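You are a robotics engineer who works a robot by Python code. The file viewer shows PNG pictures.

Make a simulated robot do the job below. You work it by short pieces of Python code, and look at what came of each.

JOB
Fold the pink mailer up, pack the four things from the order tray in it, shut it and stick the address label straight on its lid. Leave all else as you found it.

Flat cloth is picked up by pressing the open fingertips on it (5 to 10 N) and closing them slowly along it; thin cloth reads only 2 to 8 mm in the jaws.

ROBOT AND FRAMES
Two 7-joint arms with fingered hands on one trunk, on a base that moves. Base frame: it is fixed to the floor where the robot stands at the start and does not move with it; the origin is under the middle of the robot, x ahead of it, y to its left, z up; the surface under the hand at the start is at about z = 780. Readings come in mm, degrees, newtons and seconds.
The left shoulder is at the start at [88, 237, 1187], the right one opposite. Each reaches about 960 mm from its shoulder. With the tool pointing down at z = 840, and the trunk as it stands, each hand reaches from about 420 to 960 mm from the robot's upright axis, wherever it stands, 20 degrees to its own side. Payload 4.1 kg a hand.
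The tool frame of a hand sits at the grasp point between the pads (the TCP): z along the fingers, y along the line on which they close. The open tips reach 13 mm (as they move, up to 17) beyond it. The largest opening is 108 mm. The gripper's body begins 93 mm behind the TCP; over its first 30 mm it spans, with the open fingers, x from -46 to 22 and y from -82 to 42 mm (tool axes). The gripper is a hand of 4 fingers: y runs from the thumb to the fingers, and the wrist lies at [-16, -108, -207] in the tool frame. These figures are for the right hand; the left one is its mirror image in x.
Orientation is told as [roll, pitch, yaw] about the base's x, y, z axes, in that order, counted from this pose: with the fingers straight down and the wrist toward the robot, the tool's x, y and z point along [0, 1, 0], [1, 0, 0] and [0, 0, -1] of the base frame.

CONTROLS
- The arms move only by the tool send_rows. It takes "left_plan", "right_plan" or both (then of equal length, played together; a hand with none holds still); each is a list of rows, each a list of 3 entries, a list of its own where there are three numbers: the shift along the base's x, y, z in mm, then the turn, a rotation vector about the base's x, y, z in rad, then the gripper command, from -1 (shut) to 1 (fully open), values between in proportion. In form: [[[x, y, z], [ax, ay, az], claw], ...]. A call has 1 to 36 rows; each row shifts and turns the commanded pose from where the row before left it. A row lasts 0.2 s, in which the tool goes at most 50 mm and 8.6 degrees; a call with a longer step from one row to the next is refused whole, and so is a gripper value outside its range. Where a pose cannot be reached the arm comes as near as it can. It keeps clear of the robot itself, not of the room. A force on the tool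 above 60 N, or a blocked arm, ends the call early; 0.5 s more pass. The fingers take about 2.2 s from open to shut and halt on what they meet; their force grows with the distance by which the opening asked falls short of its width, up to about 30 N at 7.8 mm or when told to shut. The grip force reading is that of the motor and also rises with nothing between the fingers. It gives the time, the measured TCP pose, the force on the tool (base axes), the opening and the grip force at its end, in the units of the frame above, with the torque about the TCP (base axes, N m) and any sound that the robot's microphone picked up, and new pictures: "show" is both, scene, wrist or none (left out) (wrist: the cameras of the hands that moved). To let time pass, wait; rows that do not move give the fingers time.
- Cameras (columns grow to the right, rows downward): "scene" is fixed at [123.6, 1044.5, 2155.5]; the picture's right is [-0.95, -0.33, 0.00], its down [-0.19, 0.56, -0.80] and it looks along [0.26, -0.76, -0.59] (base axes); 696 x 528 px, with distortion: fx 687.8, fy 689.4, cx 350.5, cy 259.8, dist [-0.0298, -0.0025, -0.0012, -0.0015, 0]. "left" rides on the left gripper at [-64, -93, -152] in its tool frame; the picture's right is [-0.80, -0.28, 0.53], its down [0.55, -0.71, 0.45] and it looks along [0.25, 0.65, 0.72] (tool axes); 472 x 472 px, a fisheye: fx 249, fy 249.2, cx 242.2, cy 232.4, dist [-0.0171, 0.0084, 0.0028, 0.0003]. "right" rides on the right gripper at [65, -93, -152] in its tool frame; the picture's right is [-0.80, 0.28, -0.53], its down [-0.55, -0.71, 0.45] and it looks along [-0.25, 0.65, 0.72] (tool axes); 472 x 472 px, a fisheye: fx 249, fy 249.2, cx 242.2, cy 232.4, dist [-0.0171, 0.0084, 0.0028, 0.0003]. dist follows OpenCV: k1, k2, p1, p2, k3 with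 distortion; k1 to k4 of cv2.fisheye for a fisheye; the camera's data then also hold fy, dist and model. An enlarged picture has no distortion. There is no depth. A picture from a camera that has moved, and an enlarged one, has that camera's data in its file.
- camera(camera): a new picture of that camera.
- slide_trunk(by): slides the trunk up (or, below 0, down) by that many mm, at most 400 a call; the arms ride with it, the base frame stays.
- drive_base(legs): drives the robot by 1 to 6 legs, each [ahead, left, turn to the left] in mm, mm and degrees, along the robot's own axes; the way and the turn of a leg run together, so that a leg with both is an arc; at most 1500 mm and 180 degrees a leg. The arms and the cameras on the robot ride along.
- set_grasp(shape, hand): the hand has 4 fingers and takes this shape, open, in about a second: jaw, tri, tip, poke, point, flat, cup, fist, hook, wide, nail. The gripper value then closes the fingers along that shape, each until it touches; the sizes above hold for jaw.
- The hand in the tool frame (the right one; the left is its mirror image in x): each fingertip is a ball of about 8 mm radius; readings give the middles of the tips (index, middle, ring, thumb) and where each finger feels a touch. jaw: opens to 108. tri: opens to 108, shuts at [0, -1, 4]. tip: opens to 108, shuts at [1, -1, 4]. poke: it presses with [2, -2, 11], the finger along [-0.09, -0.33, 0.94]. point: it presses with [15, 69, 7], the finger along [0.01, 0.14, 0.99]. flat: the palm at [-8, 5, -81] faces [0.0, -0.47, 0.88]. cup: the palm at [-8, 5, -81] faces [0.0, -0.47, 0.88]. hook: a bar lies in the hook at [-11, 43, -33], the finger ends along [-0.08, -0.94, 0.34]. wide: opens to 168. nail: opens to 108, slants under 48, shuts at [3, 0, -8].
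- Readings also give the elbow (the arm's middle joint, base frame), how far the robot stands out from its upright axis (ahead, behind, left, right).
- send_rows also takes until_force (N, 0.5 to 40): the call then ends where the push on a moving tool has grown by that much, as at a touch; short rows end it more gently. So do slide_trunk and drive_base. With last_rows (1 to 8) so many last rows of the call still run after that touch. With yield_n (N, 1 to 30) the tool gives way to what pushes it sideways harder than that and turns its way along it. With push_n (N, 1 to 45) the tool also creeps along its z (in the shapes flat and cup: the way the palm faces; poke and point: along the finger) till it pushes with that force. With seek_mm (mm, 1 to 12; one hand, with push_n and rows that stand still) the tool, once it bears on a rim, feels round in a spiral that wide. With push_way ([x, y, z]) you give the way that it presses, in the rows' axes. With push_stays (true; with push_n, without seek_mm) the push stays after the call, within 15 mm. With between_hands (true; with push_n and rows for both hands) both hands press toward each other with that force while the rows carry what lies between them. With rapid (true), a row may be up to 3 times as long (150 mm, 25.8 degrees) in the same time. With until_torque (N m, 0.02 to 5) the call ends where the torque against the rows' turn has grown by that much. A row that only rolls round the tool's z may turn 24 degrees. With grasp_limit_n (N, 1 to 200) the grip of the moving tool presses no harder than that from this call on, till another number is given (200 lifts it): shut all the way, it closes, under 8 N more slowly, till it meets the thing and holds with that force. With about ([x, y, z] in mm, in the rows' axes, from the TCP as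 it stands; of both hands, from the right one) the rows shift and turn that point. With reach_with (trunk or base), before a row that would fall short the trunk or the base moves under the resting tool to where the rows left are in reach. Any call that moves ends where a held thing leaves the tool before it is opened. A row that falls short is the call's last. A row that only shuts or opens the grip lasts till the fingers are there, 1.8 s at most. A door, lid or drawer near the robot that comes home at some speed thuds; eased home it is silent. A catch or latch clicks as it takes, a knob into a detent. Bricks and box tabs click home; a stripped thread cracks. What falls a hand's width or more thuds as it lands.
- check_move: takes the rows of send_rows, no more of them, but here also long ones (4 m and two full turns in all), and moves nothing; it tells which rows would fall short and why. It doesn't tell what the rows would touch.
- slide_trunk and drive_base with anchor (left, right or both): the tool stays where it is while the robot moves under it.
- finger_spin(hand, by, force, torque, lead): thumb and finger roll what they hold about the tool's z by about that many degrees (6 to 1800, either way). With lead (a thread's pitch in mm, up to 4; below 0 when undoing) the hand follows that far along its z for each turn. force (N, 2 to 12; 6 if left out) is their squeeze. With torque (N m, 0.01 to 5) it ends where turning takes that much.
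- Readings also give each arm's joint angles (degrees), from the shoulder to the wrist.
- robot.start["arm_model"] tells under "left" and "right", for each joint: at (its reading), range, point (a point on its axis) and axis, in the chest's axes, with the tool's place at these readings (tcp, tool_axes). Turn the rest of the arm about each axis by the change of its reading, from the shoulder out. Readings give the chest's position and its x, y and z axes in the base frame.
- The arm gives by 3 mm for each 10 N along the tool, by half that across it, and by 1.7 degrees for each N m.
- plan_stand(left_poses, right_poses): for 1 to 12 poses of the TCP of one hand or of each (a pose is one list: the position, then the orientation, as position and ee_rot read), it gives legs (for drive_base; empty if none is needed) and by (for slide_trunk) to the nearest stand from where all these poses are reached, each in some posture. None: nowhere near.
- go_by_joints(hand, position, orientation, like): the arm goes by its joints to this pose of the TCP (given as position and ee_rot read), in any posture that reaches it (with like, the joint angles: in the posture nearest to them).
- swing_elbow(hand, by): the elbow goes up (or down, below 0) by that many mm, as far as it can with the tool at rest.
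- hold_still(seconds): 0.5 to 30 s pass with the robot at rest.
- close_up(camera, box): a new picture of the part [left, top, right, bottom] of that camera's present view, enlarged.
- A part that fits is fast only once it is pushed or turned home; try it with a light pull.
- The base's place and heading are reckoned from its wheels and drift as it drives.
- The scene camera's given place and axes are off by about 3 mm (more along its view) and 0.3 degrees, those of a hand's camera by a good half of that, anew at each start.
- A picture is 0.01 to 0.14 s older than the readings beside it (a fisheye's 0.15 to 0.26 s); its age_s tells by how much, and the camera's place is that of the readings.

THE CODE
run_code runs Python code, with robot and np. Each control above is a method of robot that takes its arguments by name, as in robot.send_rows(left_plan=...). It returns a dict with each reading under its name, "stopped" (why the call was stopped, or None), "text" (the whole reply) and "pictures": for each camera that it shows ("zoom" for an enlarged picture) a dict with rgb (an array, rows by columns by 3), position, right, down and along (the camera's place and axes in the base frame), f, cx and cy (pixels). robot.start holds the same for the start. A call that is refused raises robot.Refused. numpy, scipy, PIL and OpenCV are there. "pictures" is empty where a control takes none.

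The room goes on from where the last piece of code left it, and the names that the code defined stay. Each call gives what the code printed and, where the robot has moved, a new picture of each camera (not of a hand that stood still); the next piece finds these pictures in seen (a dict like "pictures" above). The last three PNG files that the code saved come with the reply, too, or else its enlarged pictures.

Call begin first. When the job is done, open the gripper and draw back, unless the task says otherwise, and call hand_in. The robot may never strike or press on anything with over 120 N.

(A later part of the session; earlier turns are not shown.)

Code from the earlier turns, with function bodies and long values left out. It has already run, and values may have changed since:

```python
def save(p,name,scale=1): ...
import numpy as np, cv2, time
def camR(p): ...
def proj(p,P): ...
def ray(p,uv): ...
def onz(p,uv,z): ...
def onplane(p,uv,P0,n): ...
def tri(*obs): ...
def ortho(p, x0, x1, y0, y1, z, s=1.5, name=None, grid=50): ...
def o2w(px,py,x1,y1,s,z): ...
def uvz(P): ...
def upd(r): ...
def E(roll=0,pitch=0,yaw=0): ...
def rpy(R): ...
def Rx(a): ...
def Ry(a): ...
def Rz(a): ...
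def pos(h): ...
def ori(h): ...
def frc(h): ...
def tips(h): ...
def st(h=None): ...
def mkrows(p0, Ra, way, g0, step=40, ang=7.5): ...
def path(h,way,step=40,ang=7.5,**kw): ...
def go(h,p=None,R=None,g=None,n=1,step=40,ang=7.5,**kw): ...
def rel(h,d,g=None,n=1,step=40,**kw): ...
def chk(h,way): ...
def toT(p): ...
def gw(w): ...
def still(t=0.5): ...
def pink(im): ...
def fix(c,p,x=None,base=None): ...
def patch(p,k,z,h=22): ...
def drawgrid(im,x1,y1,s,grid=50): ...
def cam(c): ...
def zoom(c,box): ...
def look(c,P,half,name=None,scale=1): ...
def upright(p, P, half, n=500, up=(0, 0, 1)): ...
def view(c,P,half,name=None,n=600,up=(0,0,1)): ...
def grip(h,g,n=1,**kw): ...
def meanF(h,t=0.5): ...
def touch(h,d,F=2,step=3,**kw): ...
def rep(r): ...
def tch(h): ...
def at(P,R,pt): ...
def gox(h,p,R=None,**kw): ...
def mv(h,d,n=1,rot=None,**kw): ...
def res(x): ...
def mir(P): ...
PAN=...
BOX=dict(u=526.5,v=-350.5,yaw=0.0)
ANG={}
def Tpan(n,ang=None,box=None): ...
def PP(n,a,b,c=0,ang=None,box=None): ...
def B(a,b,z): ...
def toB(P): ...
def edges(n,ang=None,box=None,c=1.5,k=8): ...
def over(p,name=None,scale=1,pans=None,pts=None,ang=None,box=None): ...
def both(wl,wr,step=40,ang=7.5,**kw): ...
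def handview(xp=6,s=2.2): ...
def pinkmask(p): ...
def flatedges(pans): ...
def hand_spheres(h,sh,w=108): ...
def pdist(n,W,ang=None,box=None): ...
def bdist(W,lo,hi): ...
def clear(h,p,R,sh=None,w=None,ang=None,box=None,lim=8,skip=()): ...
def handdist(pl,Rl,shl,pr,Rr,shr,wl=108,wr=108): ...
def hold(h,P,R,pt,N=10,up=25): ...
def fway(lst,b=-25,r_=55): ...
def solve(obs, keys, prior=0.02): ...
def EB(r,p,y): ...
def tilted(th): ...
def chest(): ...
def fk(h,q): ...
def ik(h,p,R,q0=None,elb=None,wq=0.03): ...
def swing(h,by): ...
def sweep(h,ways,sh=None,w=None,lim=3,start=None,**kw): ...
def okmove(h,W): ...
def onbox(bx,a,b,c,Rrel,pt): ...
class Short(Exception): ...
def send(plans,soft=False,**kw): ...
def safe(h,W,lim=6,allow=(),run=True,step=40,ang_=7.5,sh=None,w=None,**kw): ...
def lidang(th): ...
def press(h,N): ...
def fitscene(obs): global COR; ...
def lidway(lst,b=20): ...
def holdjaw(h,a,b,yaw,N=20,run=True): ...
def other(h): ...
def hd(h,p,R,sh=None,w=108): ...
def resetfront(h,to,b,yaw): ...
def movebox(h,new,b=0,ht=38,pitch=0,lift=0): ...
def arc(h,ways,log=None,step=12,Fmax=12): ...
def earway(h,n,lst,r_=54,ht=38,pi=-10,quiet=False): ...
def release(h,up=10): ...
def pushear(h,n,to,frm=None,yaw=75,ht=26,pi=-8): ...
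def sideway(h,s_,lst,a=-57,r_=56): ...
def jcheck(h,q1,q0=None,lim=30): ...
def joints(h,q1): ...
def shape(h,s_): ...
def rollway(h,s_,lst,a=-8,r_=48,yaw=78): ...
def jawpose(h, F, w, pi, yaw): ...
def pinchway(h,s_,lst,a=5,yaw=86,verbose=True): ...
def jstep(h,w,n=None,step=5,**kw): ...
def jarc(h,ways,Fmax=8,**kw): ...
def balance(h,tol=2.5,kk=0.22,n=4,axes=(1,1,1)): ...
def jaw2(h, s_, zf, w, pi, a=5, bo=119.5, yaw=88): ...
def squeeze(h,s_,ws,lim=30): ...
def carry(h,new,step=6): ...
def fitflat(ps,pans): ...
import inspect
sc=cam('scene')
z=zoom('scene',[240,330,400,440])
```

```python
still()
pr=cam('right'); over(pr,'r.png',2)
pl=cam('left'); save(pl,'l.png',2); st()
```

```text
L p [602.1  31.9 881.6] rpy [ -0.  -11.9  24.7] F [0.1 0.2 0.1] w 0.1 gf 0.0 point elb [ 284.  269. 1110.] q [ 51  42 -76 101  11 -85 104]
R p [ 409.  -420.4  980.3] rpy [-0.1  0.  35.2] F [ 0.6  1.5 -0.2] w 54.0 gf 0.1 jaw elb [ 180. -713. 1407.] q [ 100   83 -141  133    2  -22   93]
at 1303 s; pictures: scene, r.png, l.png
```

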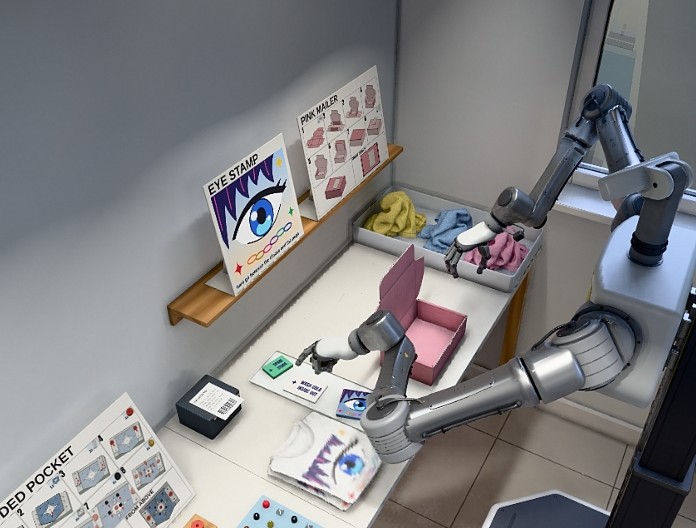

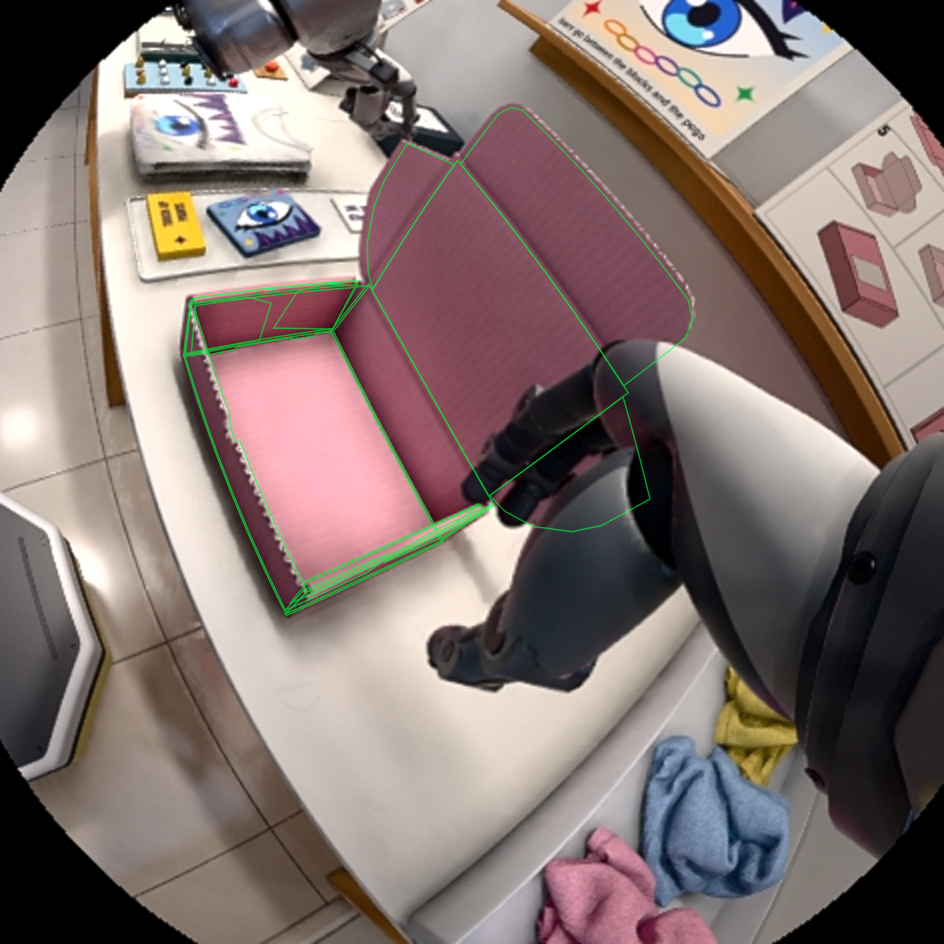

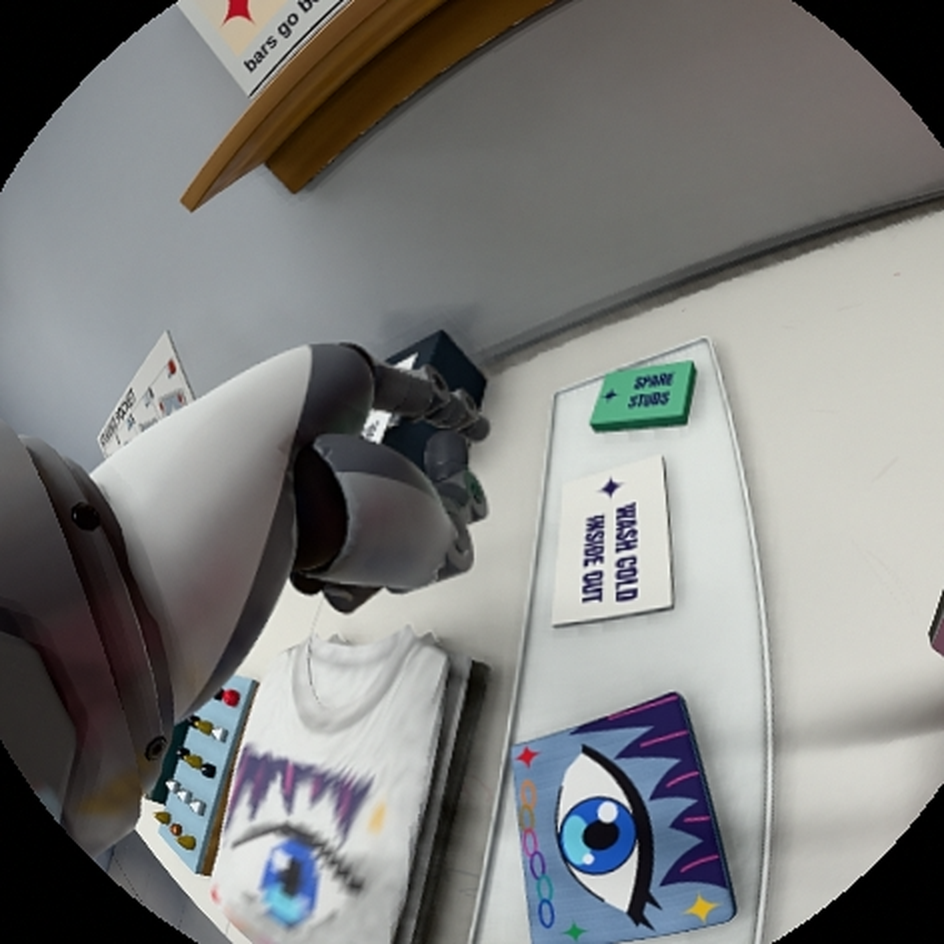

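```python
safe('left',[(np.array([520,40,920.]),E(0,-5,15))])
shape('left','jaw'); still()
w1=view('left',np.array([460,10,790.]),130,'w1.png',800,up=(1,0,0))
safe('left',[(np.array([490,10,900.]),E(0,0,-70))]); still()
w2=view('left',np.array([460,10,790.]),130,'w2.png',800,up=(1,0,0)); st('left')
```

```text
L p [487.8  12.2 900.4] rpy [  0.1   0.2 -69.8] F [-0.5 -0.3 -0.7] w 104.0 gf 0.1 jaw elb [ 290.  332. 1317.] q [  82   62 -113  115   73  -14    6]
at 1309 s; pictures: scene, left, w1.png, w2.png
```

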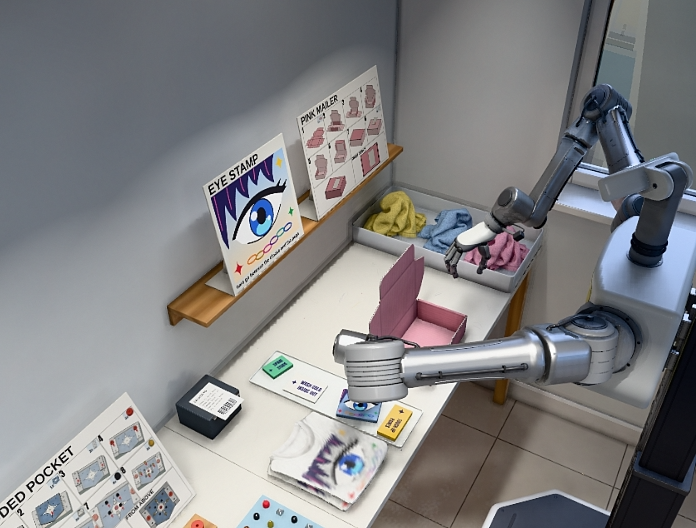

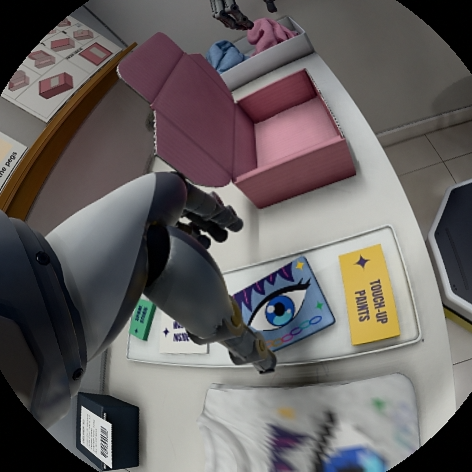

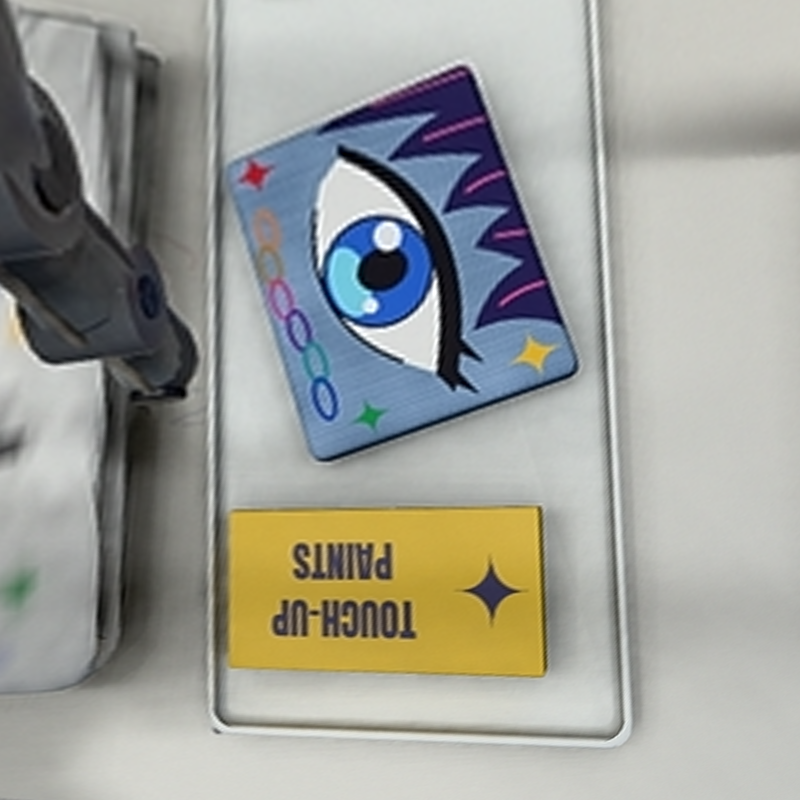

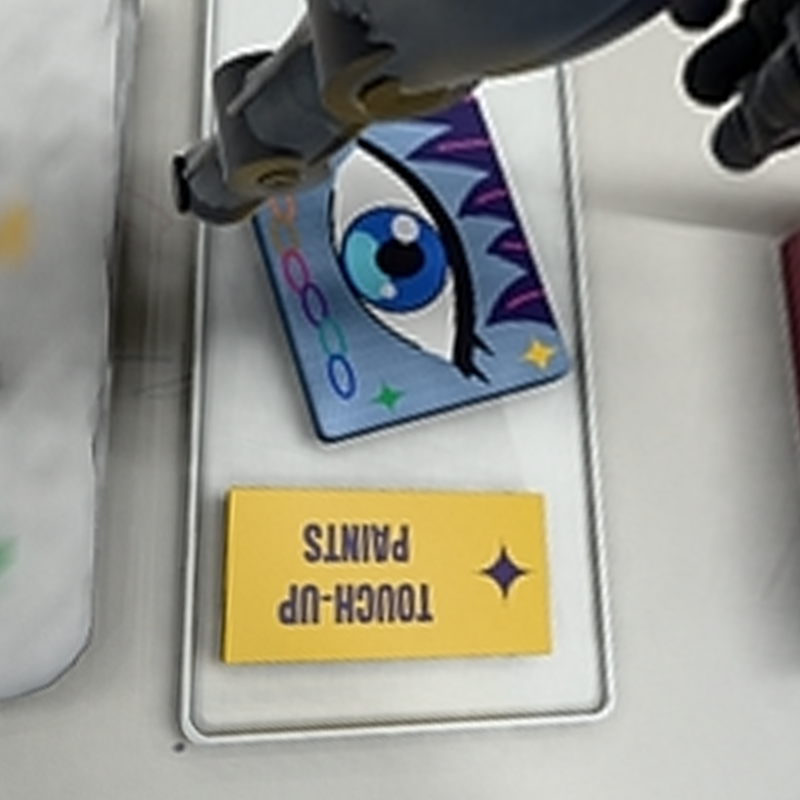

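```python
for nm,(p1,p2) in dict(y_fl=((231,510),(231,489)),y_fr=((541,507),(543,493)),y_nr=((543,677),(552,654)),y_nl=((230,667),(226,662)),b_star=((537,354),(540,354)),b_gstar=((371,416),(387,397)),b_hi=((387,236),(404,229)),rim_nl=((217,728),(189,733)),rim_nr=((625,741),(610,714))).items():
    print(nm, tri((w1,p1),(w2,p2)))
print(w1['position'],w2['position'])
for px in [(223,163),(473,63),(579,369),(315,463)]: print(onz(w1,px,793))
for px in [(213,300),(606,300),(215,600),(622,600)]: print('rim',onz(w1,px,788))
print(tips('left'))
```

```text
y_fl (array([426.  ,  63.14, 802.32]), array([1.54, 1.54]))
y_fr (array([427.76, -34.77, 800.82]), array([2.15, 2.15]))
y_nr (array([378.87, -34.74, 803.01]), array([1.97, 1.97]))
y_nl (array([377.83,  62.2 , 802.74]), array([2.12, 2.12]))
b_star (array([473.36, -34.52, 802.85]), array([1.94, 1.94]))
b_gstar (array([455.61,  17.09, 802.72]), array([1.93, 1.93]))
b_hi (array([512.43,  11.88, 803.04]), array([1.45, 1.45]))
rim_nl (array([357.65,  70.42, 793.4 ]), array([3.11, 3.11]))
rim_nr (array([360.18, -57.48, 794.73]), array([1.94, 1.94]))
[ 428.61  -51.37 1067.  ] [ 394.08   80.87 1053.76]
[544.02  72.33 793.  ]
[570.74 -15.29 793.  ]
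[467.93 -47.26 793.  ]
[439.68  37.71 793.  ]
rim [496.86  77.15 788.  ]
rim [490.31 -55.99 788.  ]
rim [394.41  73.85 788.  ]
rim [397.68 -58.38 788.  ]
[[501.53 -47.49 896.47]
 [518.69 -42.56 895.9 ]
 [535.14 -36.63 900.43]
 [473.31  72.64 898.63]]
at 1309 s; pictures: none, as the robot has not moved
```

```python
Rb=E(0,0,-72.3); cB=np.array([505.5,11.5,0])
grip('left',gw(98))
p=at(cB+[0,0,822],Rb,[4,0,0]); safe('left',[(p,Rb)]); gox('left',p,Rb); still()
w3=view('left',np.array([500,10,797.]),90,'w3.png',800,up=(1,0,0)); st('left'); print(tips('left'))
pr=view('right',np.array([500,10,797.]),100,'w4.png',700)
```

```text
L p [501.9   8.1 821.8] rpy [ -0.1  -0.1 -72.3] F [0.4 0.3 0. ] w 98.0 gf 0.0 jaw elb [ 313.  301. 1271.] q [  79   54 -114  105   84   -9   -8]
[[510.38 -48.3  817.71]
 [529.45 -43.58 818.28]
 [544.83 -38.14 821.65]
 [491.72  64.46 818.59]]
at 1313 s; pictures: scene, left, w3.png, w4.png
```

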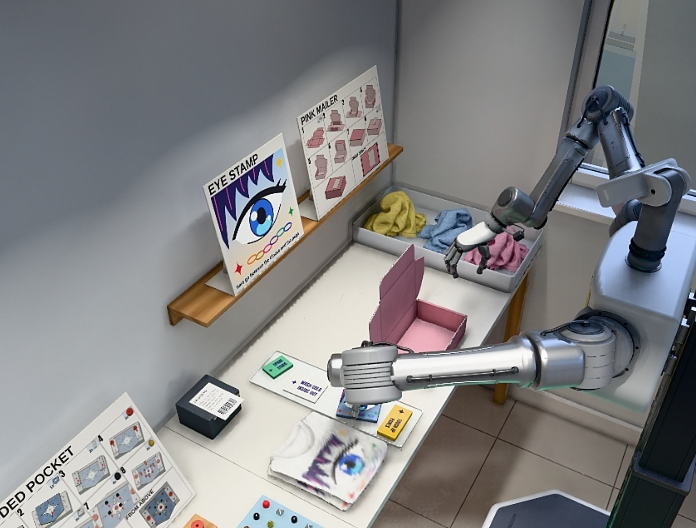

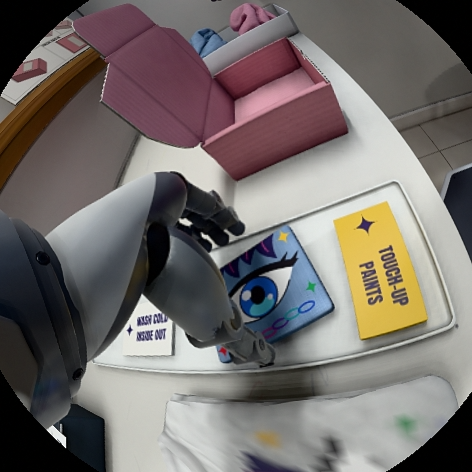

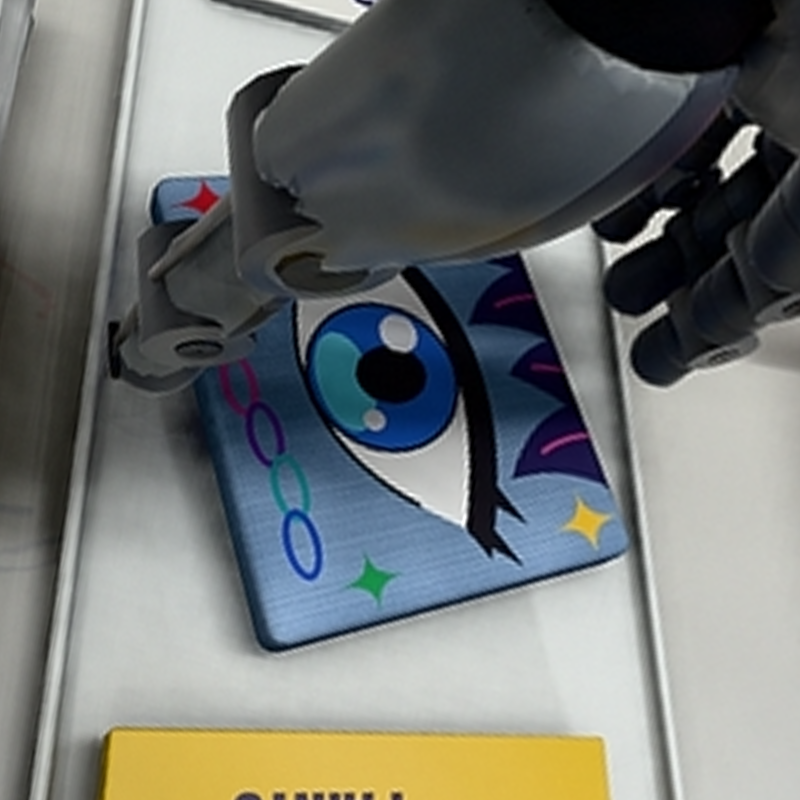

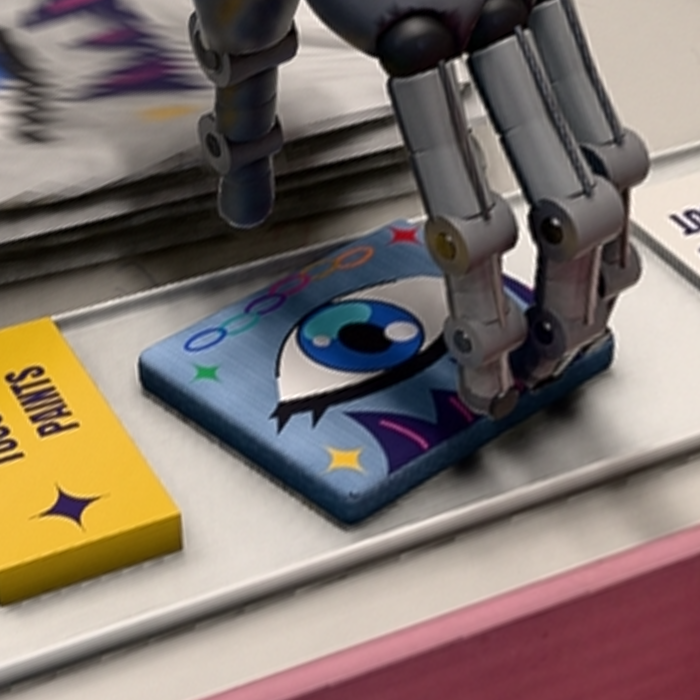

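```python
print(tri((w3,(586,521)),(pr,(344,458))),tri((w3,(371,579)),(pr,(206,373))))
R=ori('left');p=pos('left')
for z in (795,797,799):
    print(z,[ (R.T@(onz(w3,px,z)-p))[:2].round(1) for px in [(160,185),(268,640),(527,258),(626,545)]])
print([(R.T@(t-p)).round(1) for t in tips('left')])
```

```text
(array([476.52, -35.45, 798.25]), array([0.06, 0.06])) (array([458.42,  16.63, 797.63]), array([0.07, 0.07]))
795 [array([ 58.7, -43.7]), array([-45.2, -44.4]), array([33.2, 46.8]), array([-44.5,  44.7])]
797 [array([ 57.4, -44.3]), array([-45.4, -45. ]), array([32.1, 45.2]), array([-44.7,  43.1])]
799 [array([ 56. , -44.9]), array([-45.6, -45.6]), array([31. , 43.6]), array([-44.9,  41.6])]
[array([-9.1, 56.3,  4.2]), array([10.5, 57.6,  3.6]), array([26.8, 57.1,  0.2]), array([  7.4, -56.8,   3.1])]
at 1313 s; pictures: none, as the robot has not moved
```

```python
r=touch('left',[0,0,-30],1.5,2); print(r['stopped']); st('left'); print(tch('left'))
```

```text
stopped in row 15 (left hand): the force on the tool changed by as much as was asked; the commanded pose now lies on the row's line, as far along as the tool got
L p [502.8   7.4 796.9] rpy [ -0.1  -0.2 -72.3] F [0.1 0.3 0.3] w 97.6 gf 0.1 jaw elb [ 310.  303. 1241.] q [  74   53 -111  102   84  -10  -11]
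{'M': [534.1, -43.8, 784.2]}
at 1317 s; pictures: scene, left
```

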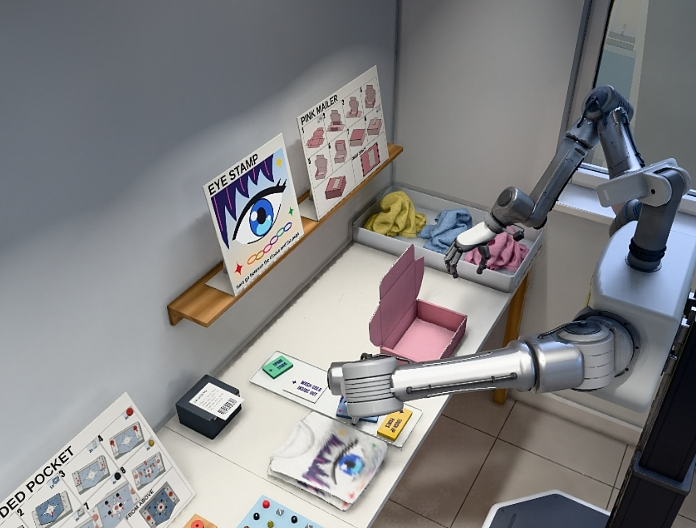

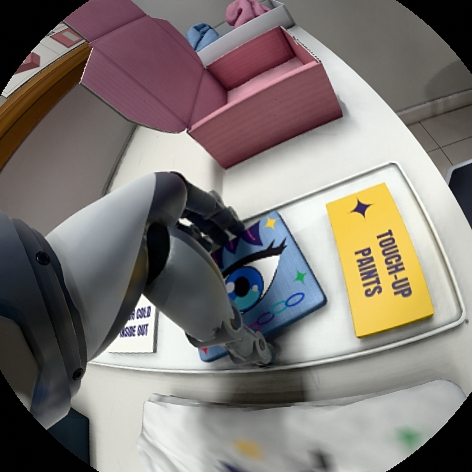

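```python
mv('left',[0,0,1.2],2)
grip('left',gw(70),3,grasp_limit_n=10); print(meanF('left')); st('left'); print(tch('left'))
mv('left',[0,0,25],5); print(meanF('left',1)); st('left'); print(tch('left'))
pr=view('right',np.array([500,10,810.]),100,'w4.png',700)
```

```text
[0.05 0.09 0.31]
L p [501.8   7.7 797.3] rpy [ -0.2  -0.1 -72.3] F [ 0.1  0.7 -0.8] w 87.0 gf 9.7 jaw elb [ 309.  303. 1244.] q [  74   53 -111  102   84  -11  -10]
{'I': [506.7, -36.8, 793.9], 'M': [524.9, -32.1, 793.7], 'R': [540.5, -26.0, 797.0], 'T': [493.8, 53.3, 797.2]}
[-0.08 -0.23 -0.62]
L p [503.4   6.  820.8] rpy [ -0.1  -0.1 -72.3] F [ 0.4  0.2 -0.3] w 87.1 gf 9.8 jaw elb [ 307.  309. 1257.] q [  76   55 -110  105   84  -12   -9]
{'I': [509.8, -38.6, 817.1], 'M': [526.4, -33.0, 816.7], 'R': [542.4, -27.5, 820.7], 'T': [495.5, 51.3, 820.3]}
at 1322 s; pictures: scene, left, w4.png
```

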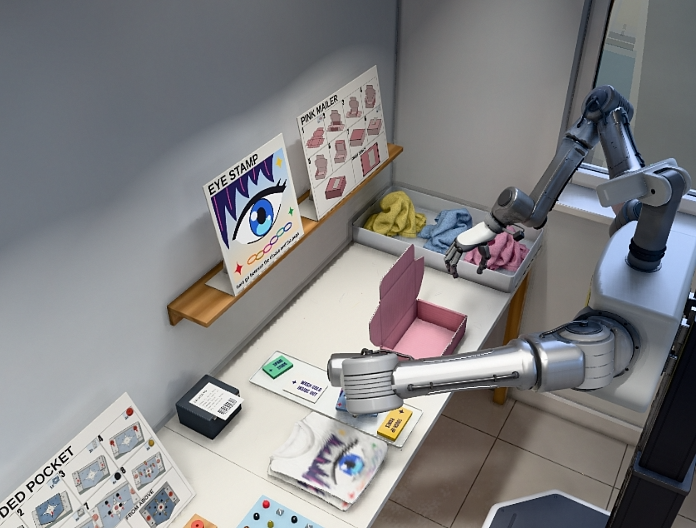

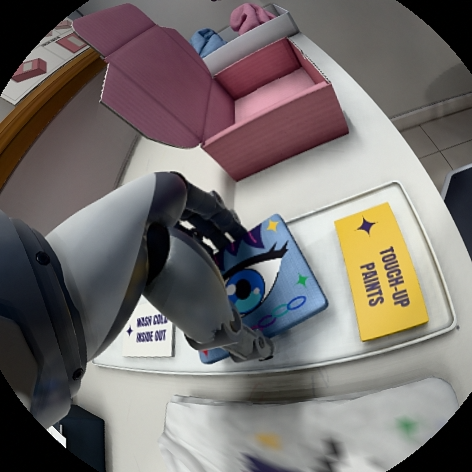

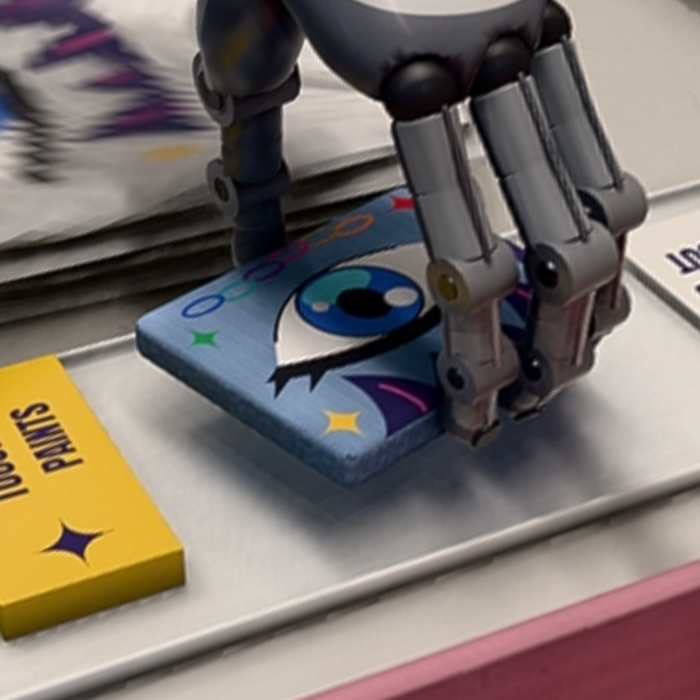

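```python
Rp=EB(0,0,-90)
pB=at(B(8,39,0),Rp,[5.5,0,0]); pB[2]=797
for dz in (0,20,40,60,80): print(dz,clear('left',pB+[0,0,dz],Rp,'jaw',95,lim=12))
print(hd('left',pB+[0,0,100],Rp))
p=pos('left')
safe('left',[(np.r_[p[:2],900],ori('left')),(np.r_[pB[0],-100,900],Rp),(np.r_[pB[:2],890],Rp)],step=25,ang_=5)
gox('left',np.r_[pB[:2],880],Rp); still()
pr=cam('right'); over(pr,'r.png',2); pl=cam('left'); over(pl,'l.png',2); st('left')
```

```text
0 {'base': ('Itip', 2.8), 'inL': ('Ttip', 6.7), 'table': ('Itip', 5.8)}
20 {'brL': ('T2', 10.2), 'inL': ('Ttip', 6.7)}
40 {'brL': ('T3', 8.2), 'inL': ('Ttip', 6.7)}
60 {'brL': ('Ttip', 6.9), 'inL': ('Ttip', 6.9)}
80 {}
(87.9, 'M1', 'I2')
L p [ 461.7 -230.7  877.7] rpy [  0.4   0.1 -89.4] F [-0.4 -0.6 -0.3] w 88.5 gf 10.2 jaw elb [ 379.  157. 1263.] q [  84   32 -105  103   77  -21    3]
at 1329 s; pictures: scene, left, r.png, l.png
```

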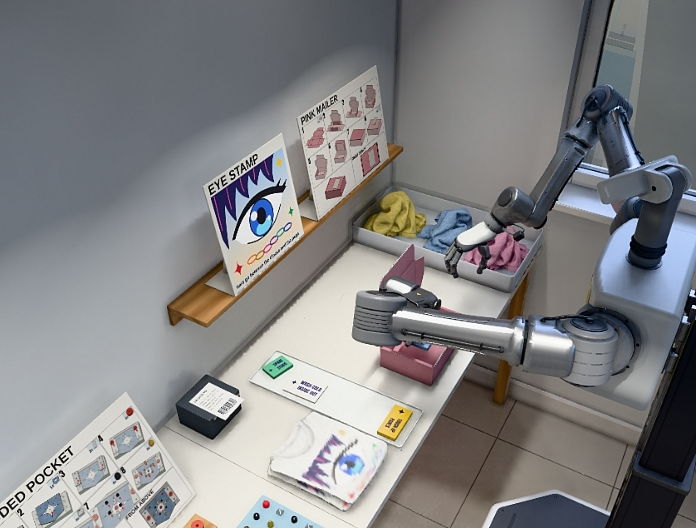

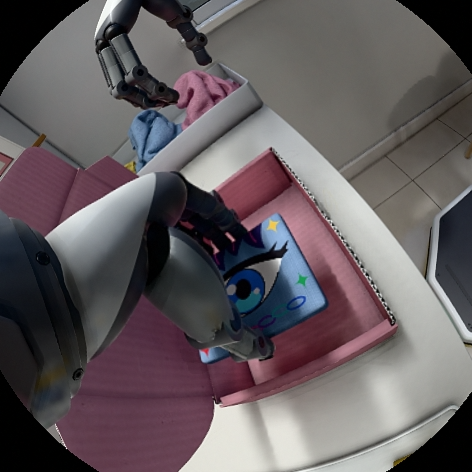

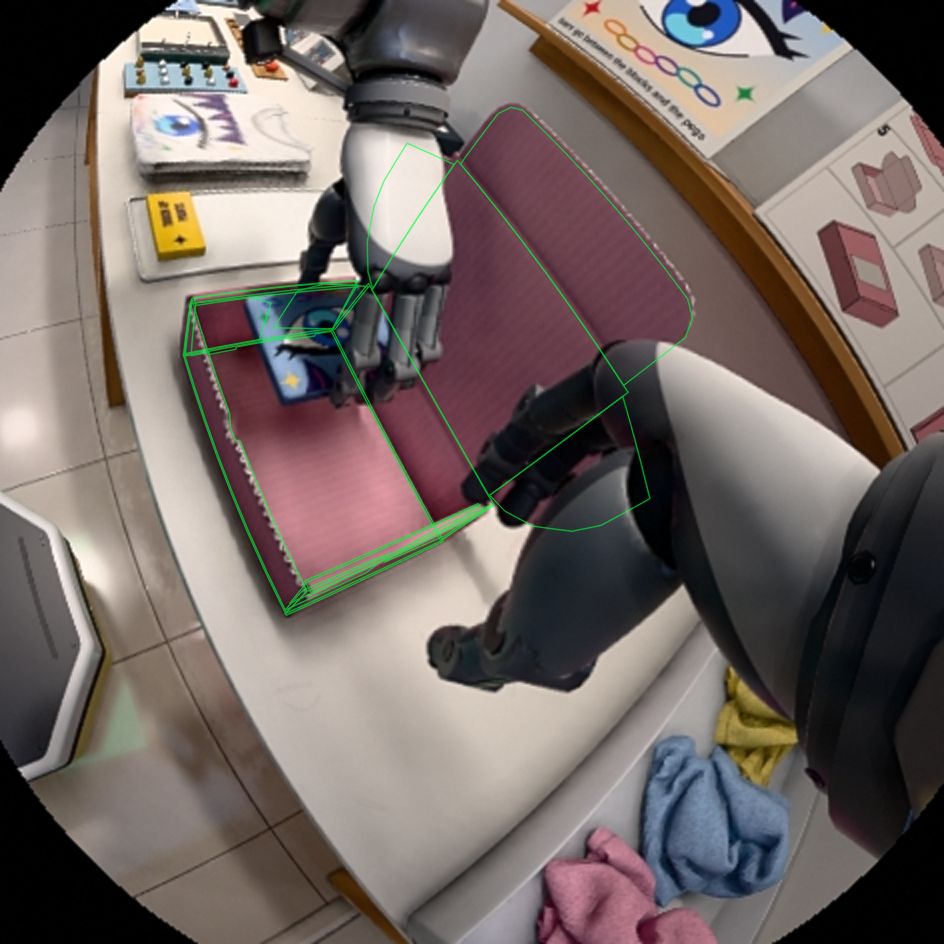

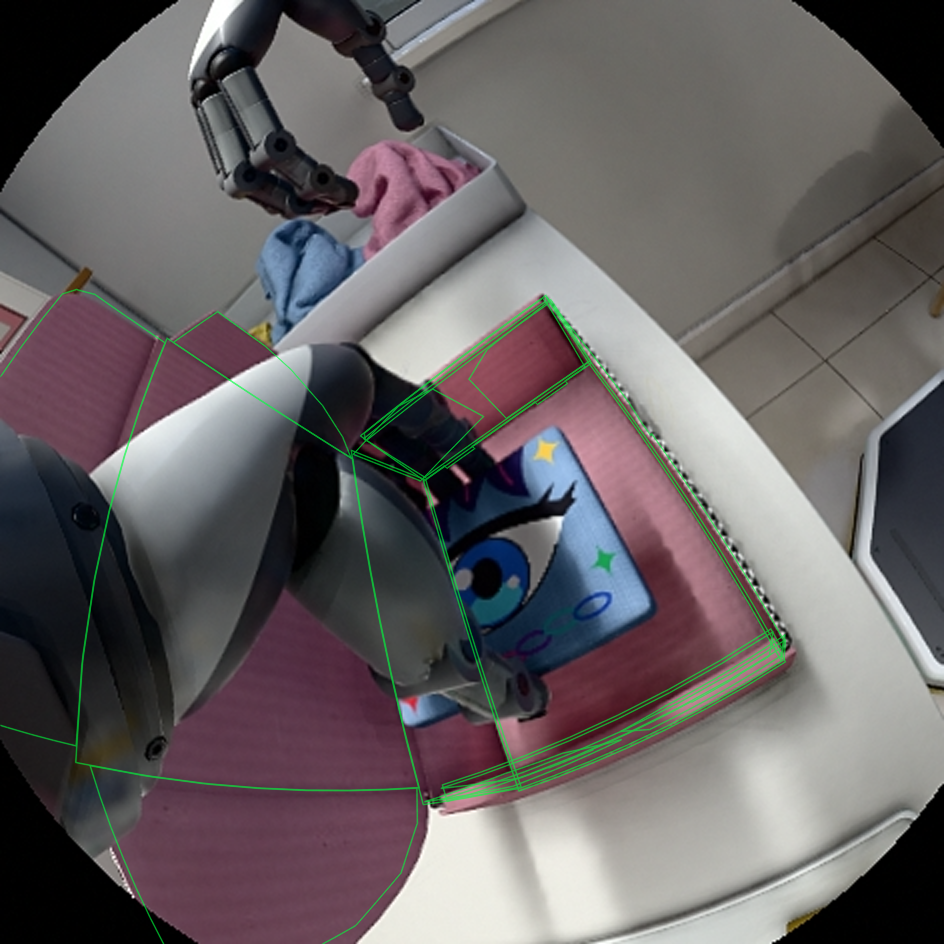

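```python
go('left',np.r_[pB[:2]+[0,1],862],Rp)
r=touch('left',[0,0,-52],2,5); print(r['stopped'],pos('left'))
if not r['stopped']:
    r=touch('left',[0,0,-20],1.5,2); print(r['stopped'])
st('left'); print(tch('left'))
```

```text
None [ 463.28 -233.75  811.8 ]
stopped in row 9 (left hand): the force on the tool changed by as much as was asked; the commanded pose now lies on the row's line, as far along as the tool got
L p [ 464.  -234.2  796.5] rpy [ -0.1  -0.2 -89.3] F [-0.1  0.6  0. ] w 88.4 gf 10.1 jaw elb [ 371.  139. 1200.] q [  77   26 -107   94   78  -18   -3]
{'I': [455.2, -278.0, 792.1], 'M': [475.1, -278.5, 792.0], 'R': [491.6, -278.0, 796.0], 'T': [469.9, -188.4, 795.4]}
at 1334 s; pictures: scene, left
```

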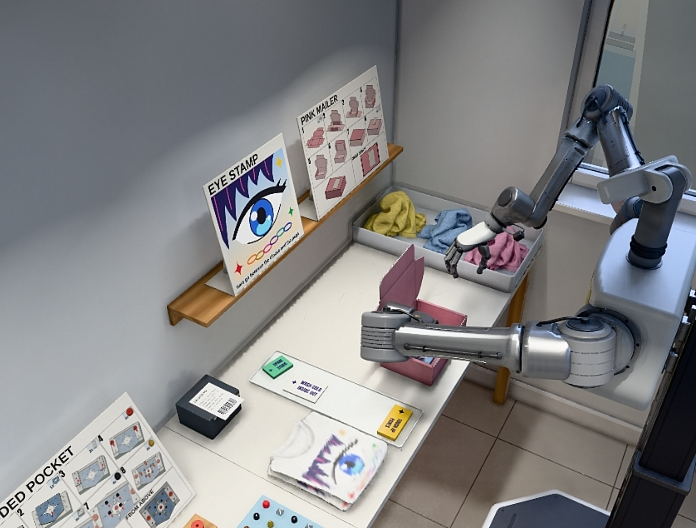

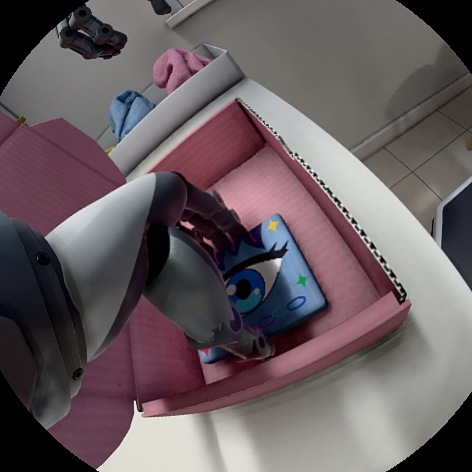

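```python
grip('left',gw(96),2); print(tch('left'))
mv('left',[0,0,20],4); go('left',np.r_[pos('left')[:2],900],step=25)
Ry_=E(0,0,0.8); cY=np.array([403.,14,0])
p=at(cY+[0,0,825],Ry_,[4,0,0])
safe('left',[(np.array([430,-80,910.]),E(0,0,-60),gw(62)),(np.r_[p[:2],880],Ry_),(p,Ry_)]); gox('left',p,Ry_); still()
w3=view('left',np.array([403,14,801.]),80,'w3.png',800,up=(1,0,0)); st('left'); print(tips('left'))
pr=view('right',np.array([403,14,801.]),90,'w4.png',700)
```

```text
None
L p [402.5   9.3 825.5] rpy [-0.1  0.1  1. ] F [1.  0.5 0.2] w 61.8 gf 0.1 jaw elb [ 195.  345. 1089.] q [ 37  52 -82 126   4 -78  95]
[[441.62   0.62 820.95]
 [440.41  18.5  821.52]
 [440.79  37.02 825.69]
 [363.    12.85 822.26]]
at 1343 s; pictures: scene, left, w3.png, w4.png
```

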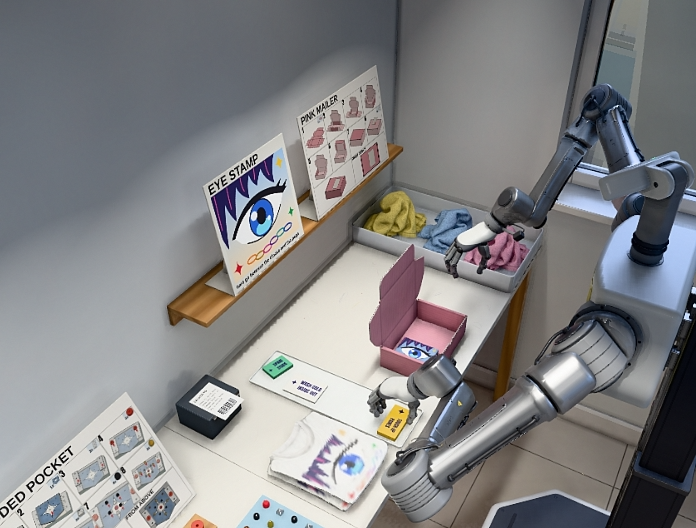

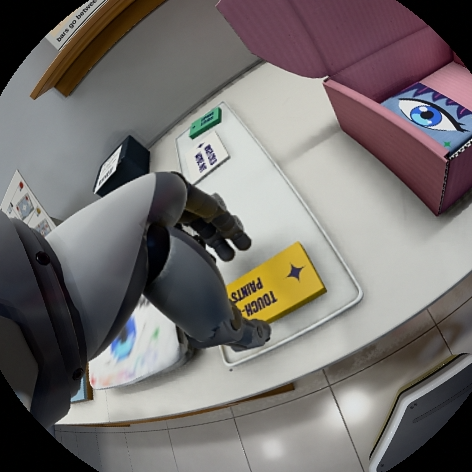

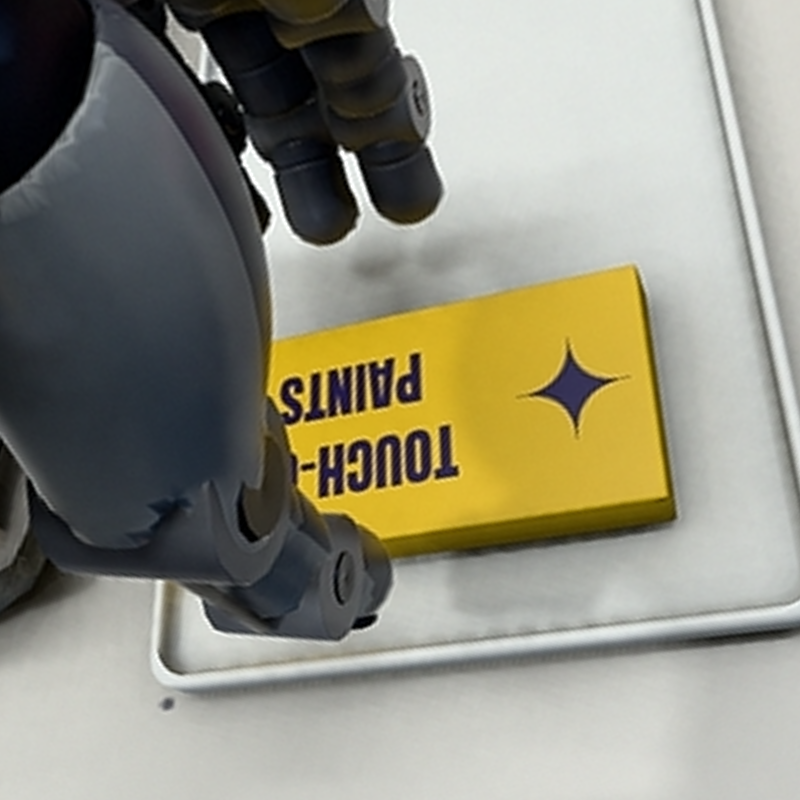

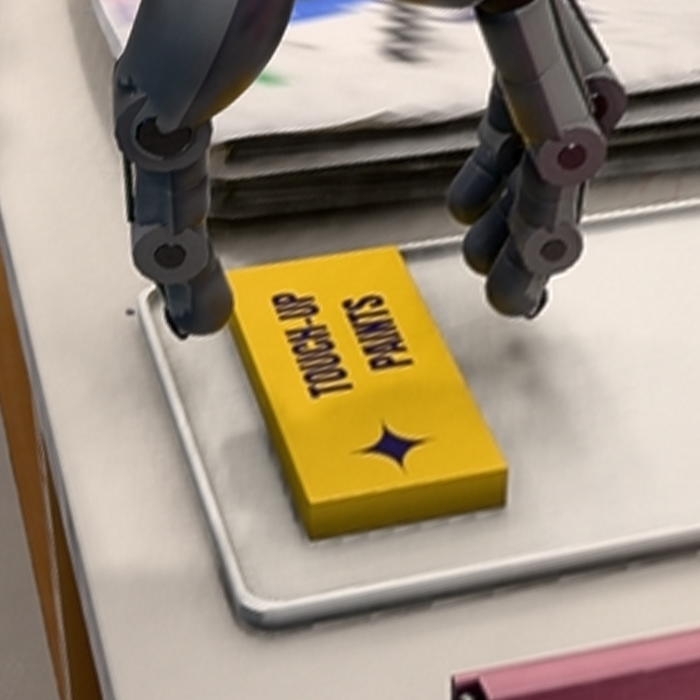

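```python
a1=tri((w3,(636,266)),(pr,(508,468)));a2=tri((w3,(669,497)),(pr,(309,502)));a3=tri((w3,(676,519)),(pr,(311,538))); print(a1,a2,a3)
zt=(a1[0][2]+a2[0][2])/2
print(onz(w3,(275,342),zt),onz(w3,(395,540),zt), onz(w3,(500,625),790))
```

```text
(array([429.75, -33.85, 793.65]), array([1.38, 1.38])) (array([379.24, -35.06, 794.6 ]), array([1.45, 1.45])) (array([379.49, -34.65, 782.59]), array([1.67, 1.67]))
[426.68  46.71 794.12] [376.29  17.66 794.12] [358.71  -1.64 790.  ]
at 1343 s; pictures: none, as the robot has not moved
```

```python
grip('left',gw(57),2); gox('left',np.array([403.5,9.5,812]),Ry_); print(tips('left'))
r=touch('left',[0,0,-18],1.5,2); print(r['stopped']); st('left'); print(tch('left'))
```

```text
[[438.27   1.33 807.73]
 [436.89  19.11 807.69]
 [436.9   37.5  810.86]
 [364.78  12.88 808.85]]
stopped in row 8 (left hand): the force on the tool changed by as much as was asked; the commanded pose now lies on the row's line, as far along as the tool got
L p [401.3  10.6 799.2] rpy [ 0.2 -0.1  0.9] F [ 0.5 -0.7 -0.3] w 56.3 gf 0.1 jaw elb [ 185.  341. 1069.] q [ 34  50 -83 122   1 -76  95]
{'T': [359.3, 9.3, 789.2]}
at 1348 s; pictures: scene, left
```

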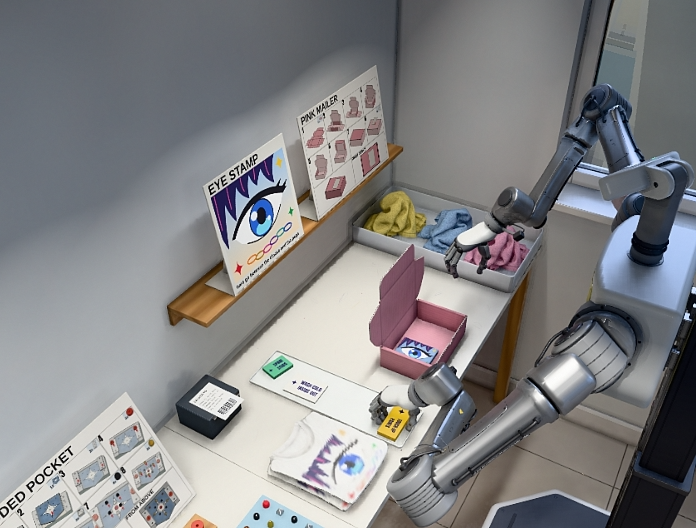

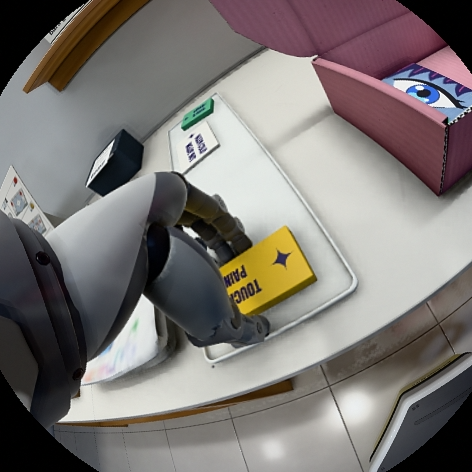

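```python
mv('left',[4,0,0.5],3); print(pos('left'),tch('left'))
r=touch('left',[0,0,-5],1.5,1); print(r['stopped'],pos('left'),tch('left'))
mv('left',[0,0,0.5],1)
grip('left',gw(30),3,grasp_limit_n=10); print(meanF('left')); st('left'); print(tch('left'))
mv('left',[0,0,25],5); print(meanF('left',1)); st('left'); print(tch('left'))
pr=view('right',np.array([403,14,815.]),90,'w4.png',700)
```

```text
[404.79  11.03 800.6 ] None
stopped in row 5 (left hand): the force on the tool changed by as much as was asked; the commanded pose now lies on the row's line, as far along as the tool got [405.41  11.97 795.9 ] {'I': [443.3, 0.2, 783.5], 'T': [364.9, 12.3, 782.9]}
[-0.02  0.23  0.04]
L p [405.1  11.2 796.6] rpy [ 0.2 -0.1  0.9] F [-0.8  0.5 -0.1] w 45.1 gf 10.0 jaw elb [ 187.  338. 1068.] q [ 34  50 -82 122   2 -76  94]
{'I': [429.8, 2.1, 793.1], 'M': [429.8, 20.0, 792.9], 'R': [428.3, 37.7, 796.7], 'T': [380.3, 13.3, 793.6]}
[ 0.14  0.24 -0.34]
L p [405.1  11.5 822.9] rpy [ 0.2 -0.2  0.9] F [-0.5 -0.2 -0.4] w 44.9 gf 9.7 jaw elb [ 186.  342. 1080.] q [ 36  51 -81 126   4 -78  94]
{'I': [430.4, 2.6, 818.8], 'M': [430.2, 20.7, 818.7], 'R': [428.1, 38.4, 823.2], 'T': [379.7, 14.0, 819.4]}
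at 1355 s; pictures: scene, left, w4.png
```

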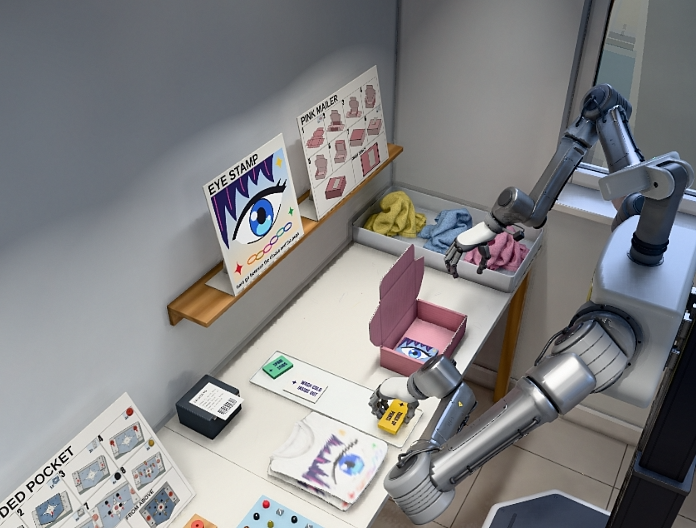

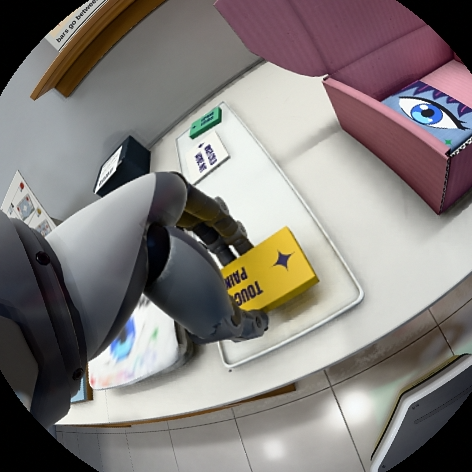

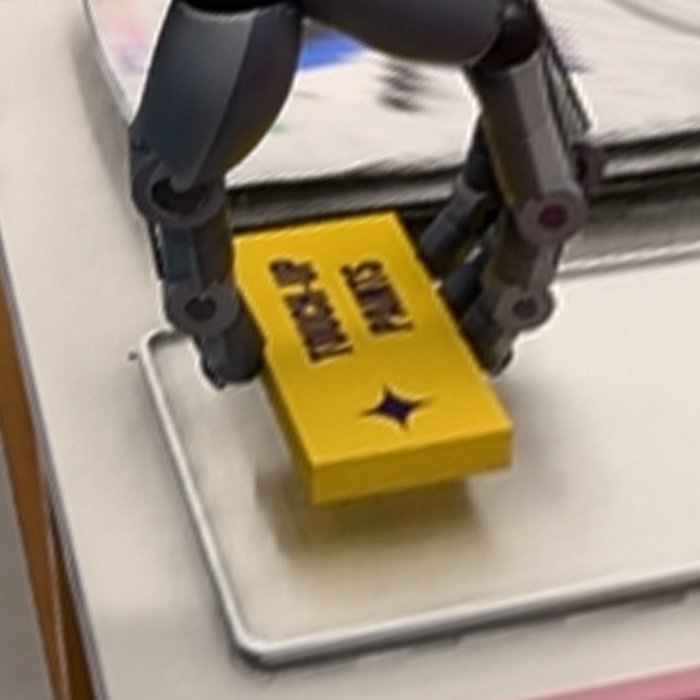

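```python
pY=at(B(8,-51,0),Rp,[4,0,0]); pY[2]=796
for dz in (0,10,20,40,60): print(dz,clear('left',pY+[0,0,dz],Rp,'jaw',54,lim=12))
print(hd('left',pY+[0,0,100],Rp,w=50),hd('left',pY+[0,0,50],Rp,w=50))
# right hand a bit farther off
safe('right',[(np.array([420,-480,990.]),E(0,0,45))])
p=pos('left')
safe('left',[(np.r_[p[:2],890],ori('left')),(np.array([440,-90,900.]),E(0,0,-70)),(np.r_[pY[0],-200,895],Rp),(np.r_[pY[:2],885],Rp)],step=25,ang_=5)
gox('left',np.r_[pY[:2],875],Rp); still()
pr=cam('right'); over(pr,'r.png',2); pl=cam('left'); over(pl,'l.png',2); st('left')
```

```text
0 {'base': ('Itip', 1.8), 'feR': ('I1', 5.5), 'beR': ('M1', -5.5), 'sideR': ('M1', -3.5), 'brR': ('M1', -4.4), 'inR': ('M2', -9.7), 'table': ('Itip', 4.8)}
10 {'base': ('Itip', 11.8), 'feR': ('I2', 6.9), 'beR': ('M1', -5.0), 'sideR': ('M1', -3.5), 'brR': ('M1', -8.1), 'inR': ('M2', -9.7)}
20 {'feR': ('I2', 8.7), 'beR': ('M2', -2.5), 'sideR': ('M1', -3.0), 'brR': ('M2', -7.7), 'inR': ('M2', -9.7)}
40 {'beR': ('M2', 4.6), 'sideR': ('M2', 4.4), 'brR': ('M2', -2.9), 'inR': ('M2', -2.9)}
60 {'brR': ('M3', 7.3), 'inR': ('M3', 7.3)}
(16.7, 'palm', 'I2') (44.6, 'palm', 'Itip')
L p [ 464.5 -321.5  873.8] rpy [ -0.4  -0.2 -89.5] F [-0.3 -0.2 -0.7] w 45.3 gf 9.3 jaw elb [ 383.   73. 1258.] q [  86   19 -104   92   83  -21    3]
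at 1365 s; pictures: scene, right, left, r.png, l.png
```

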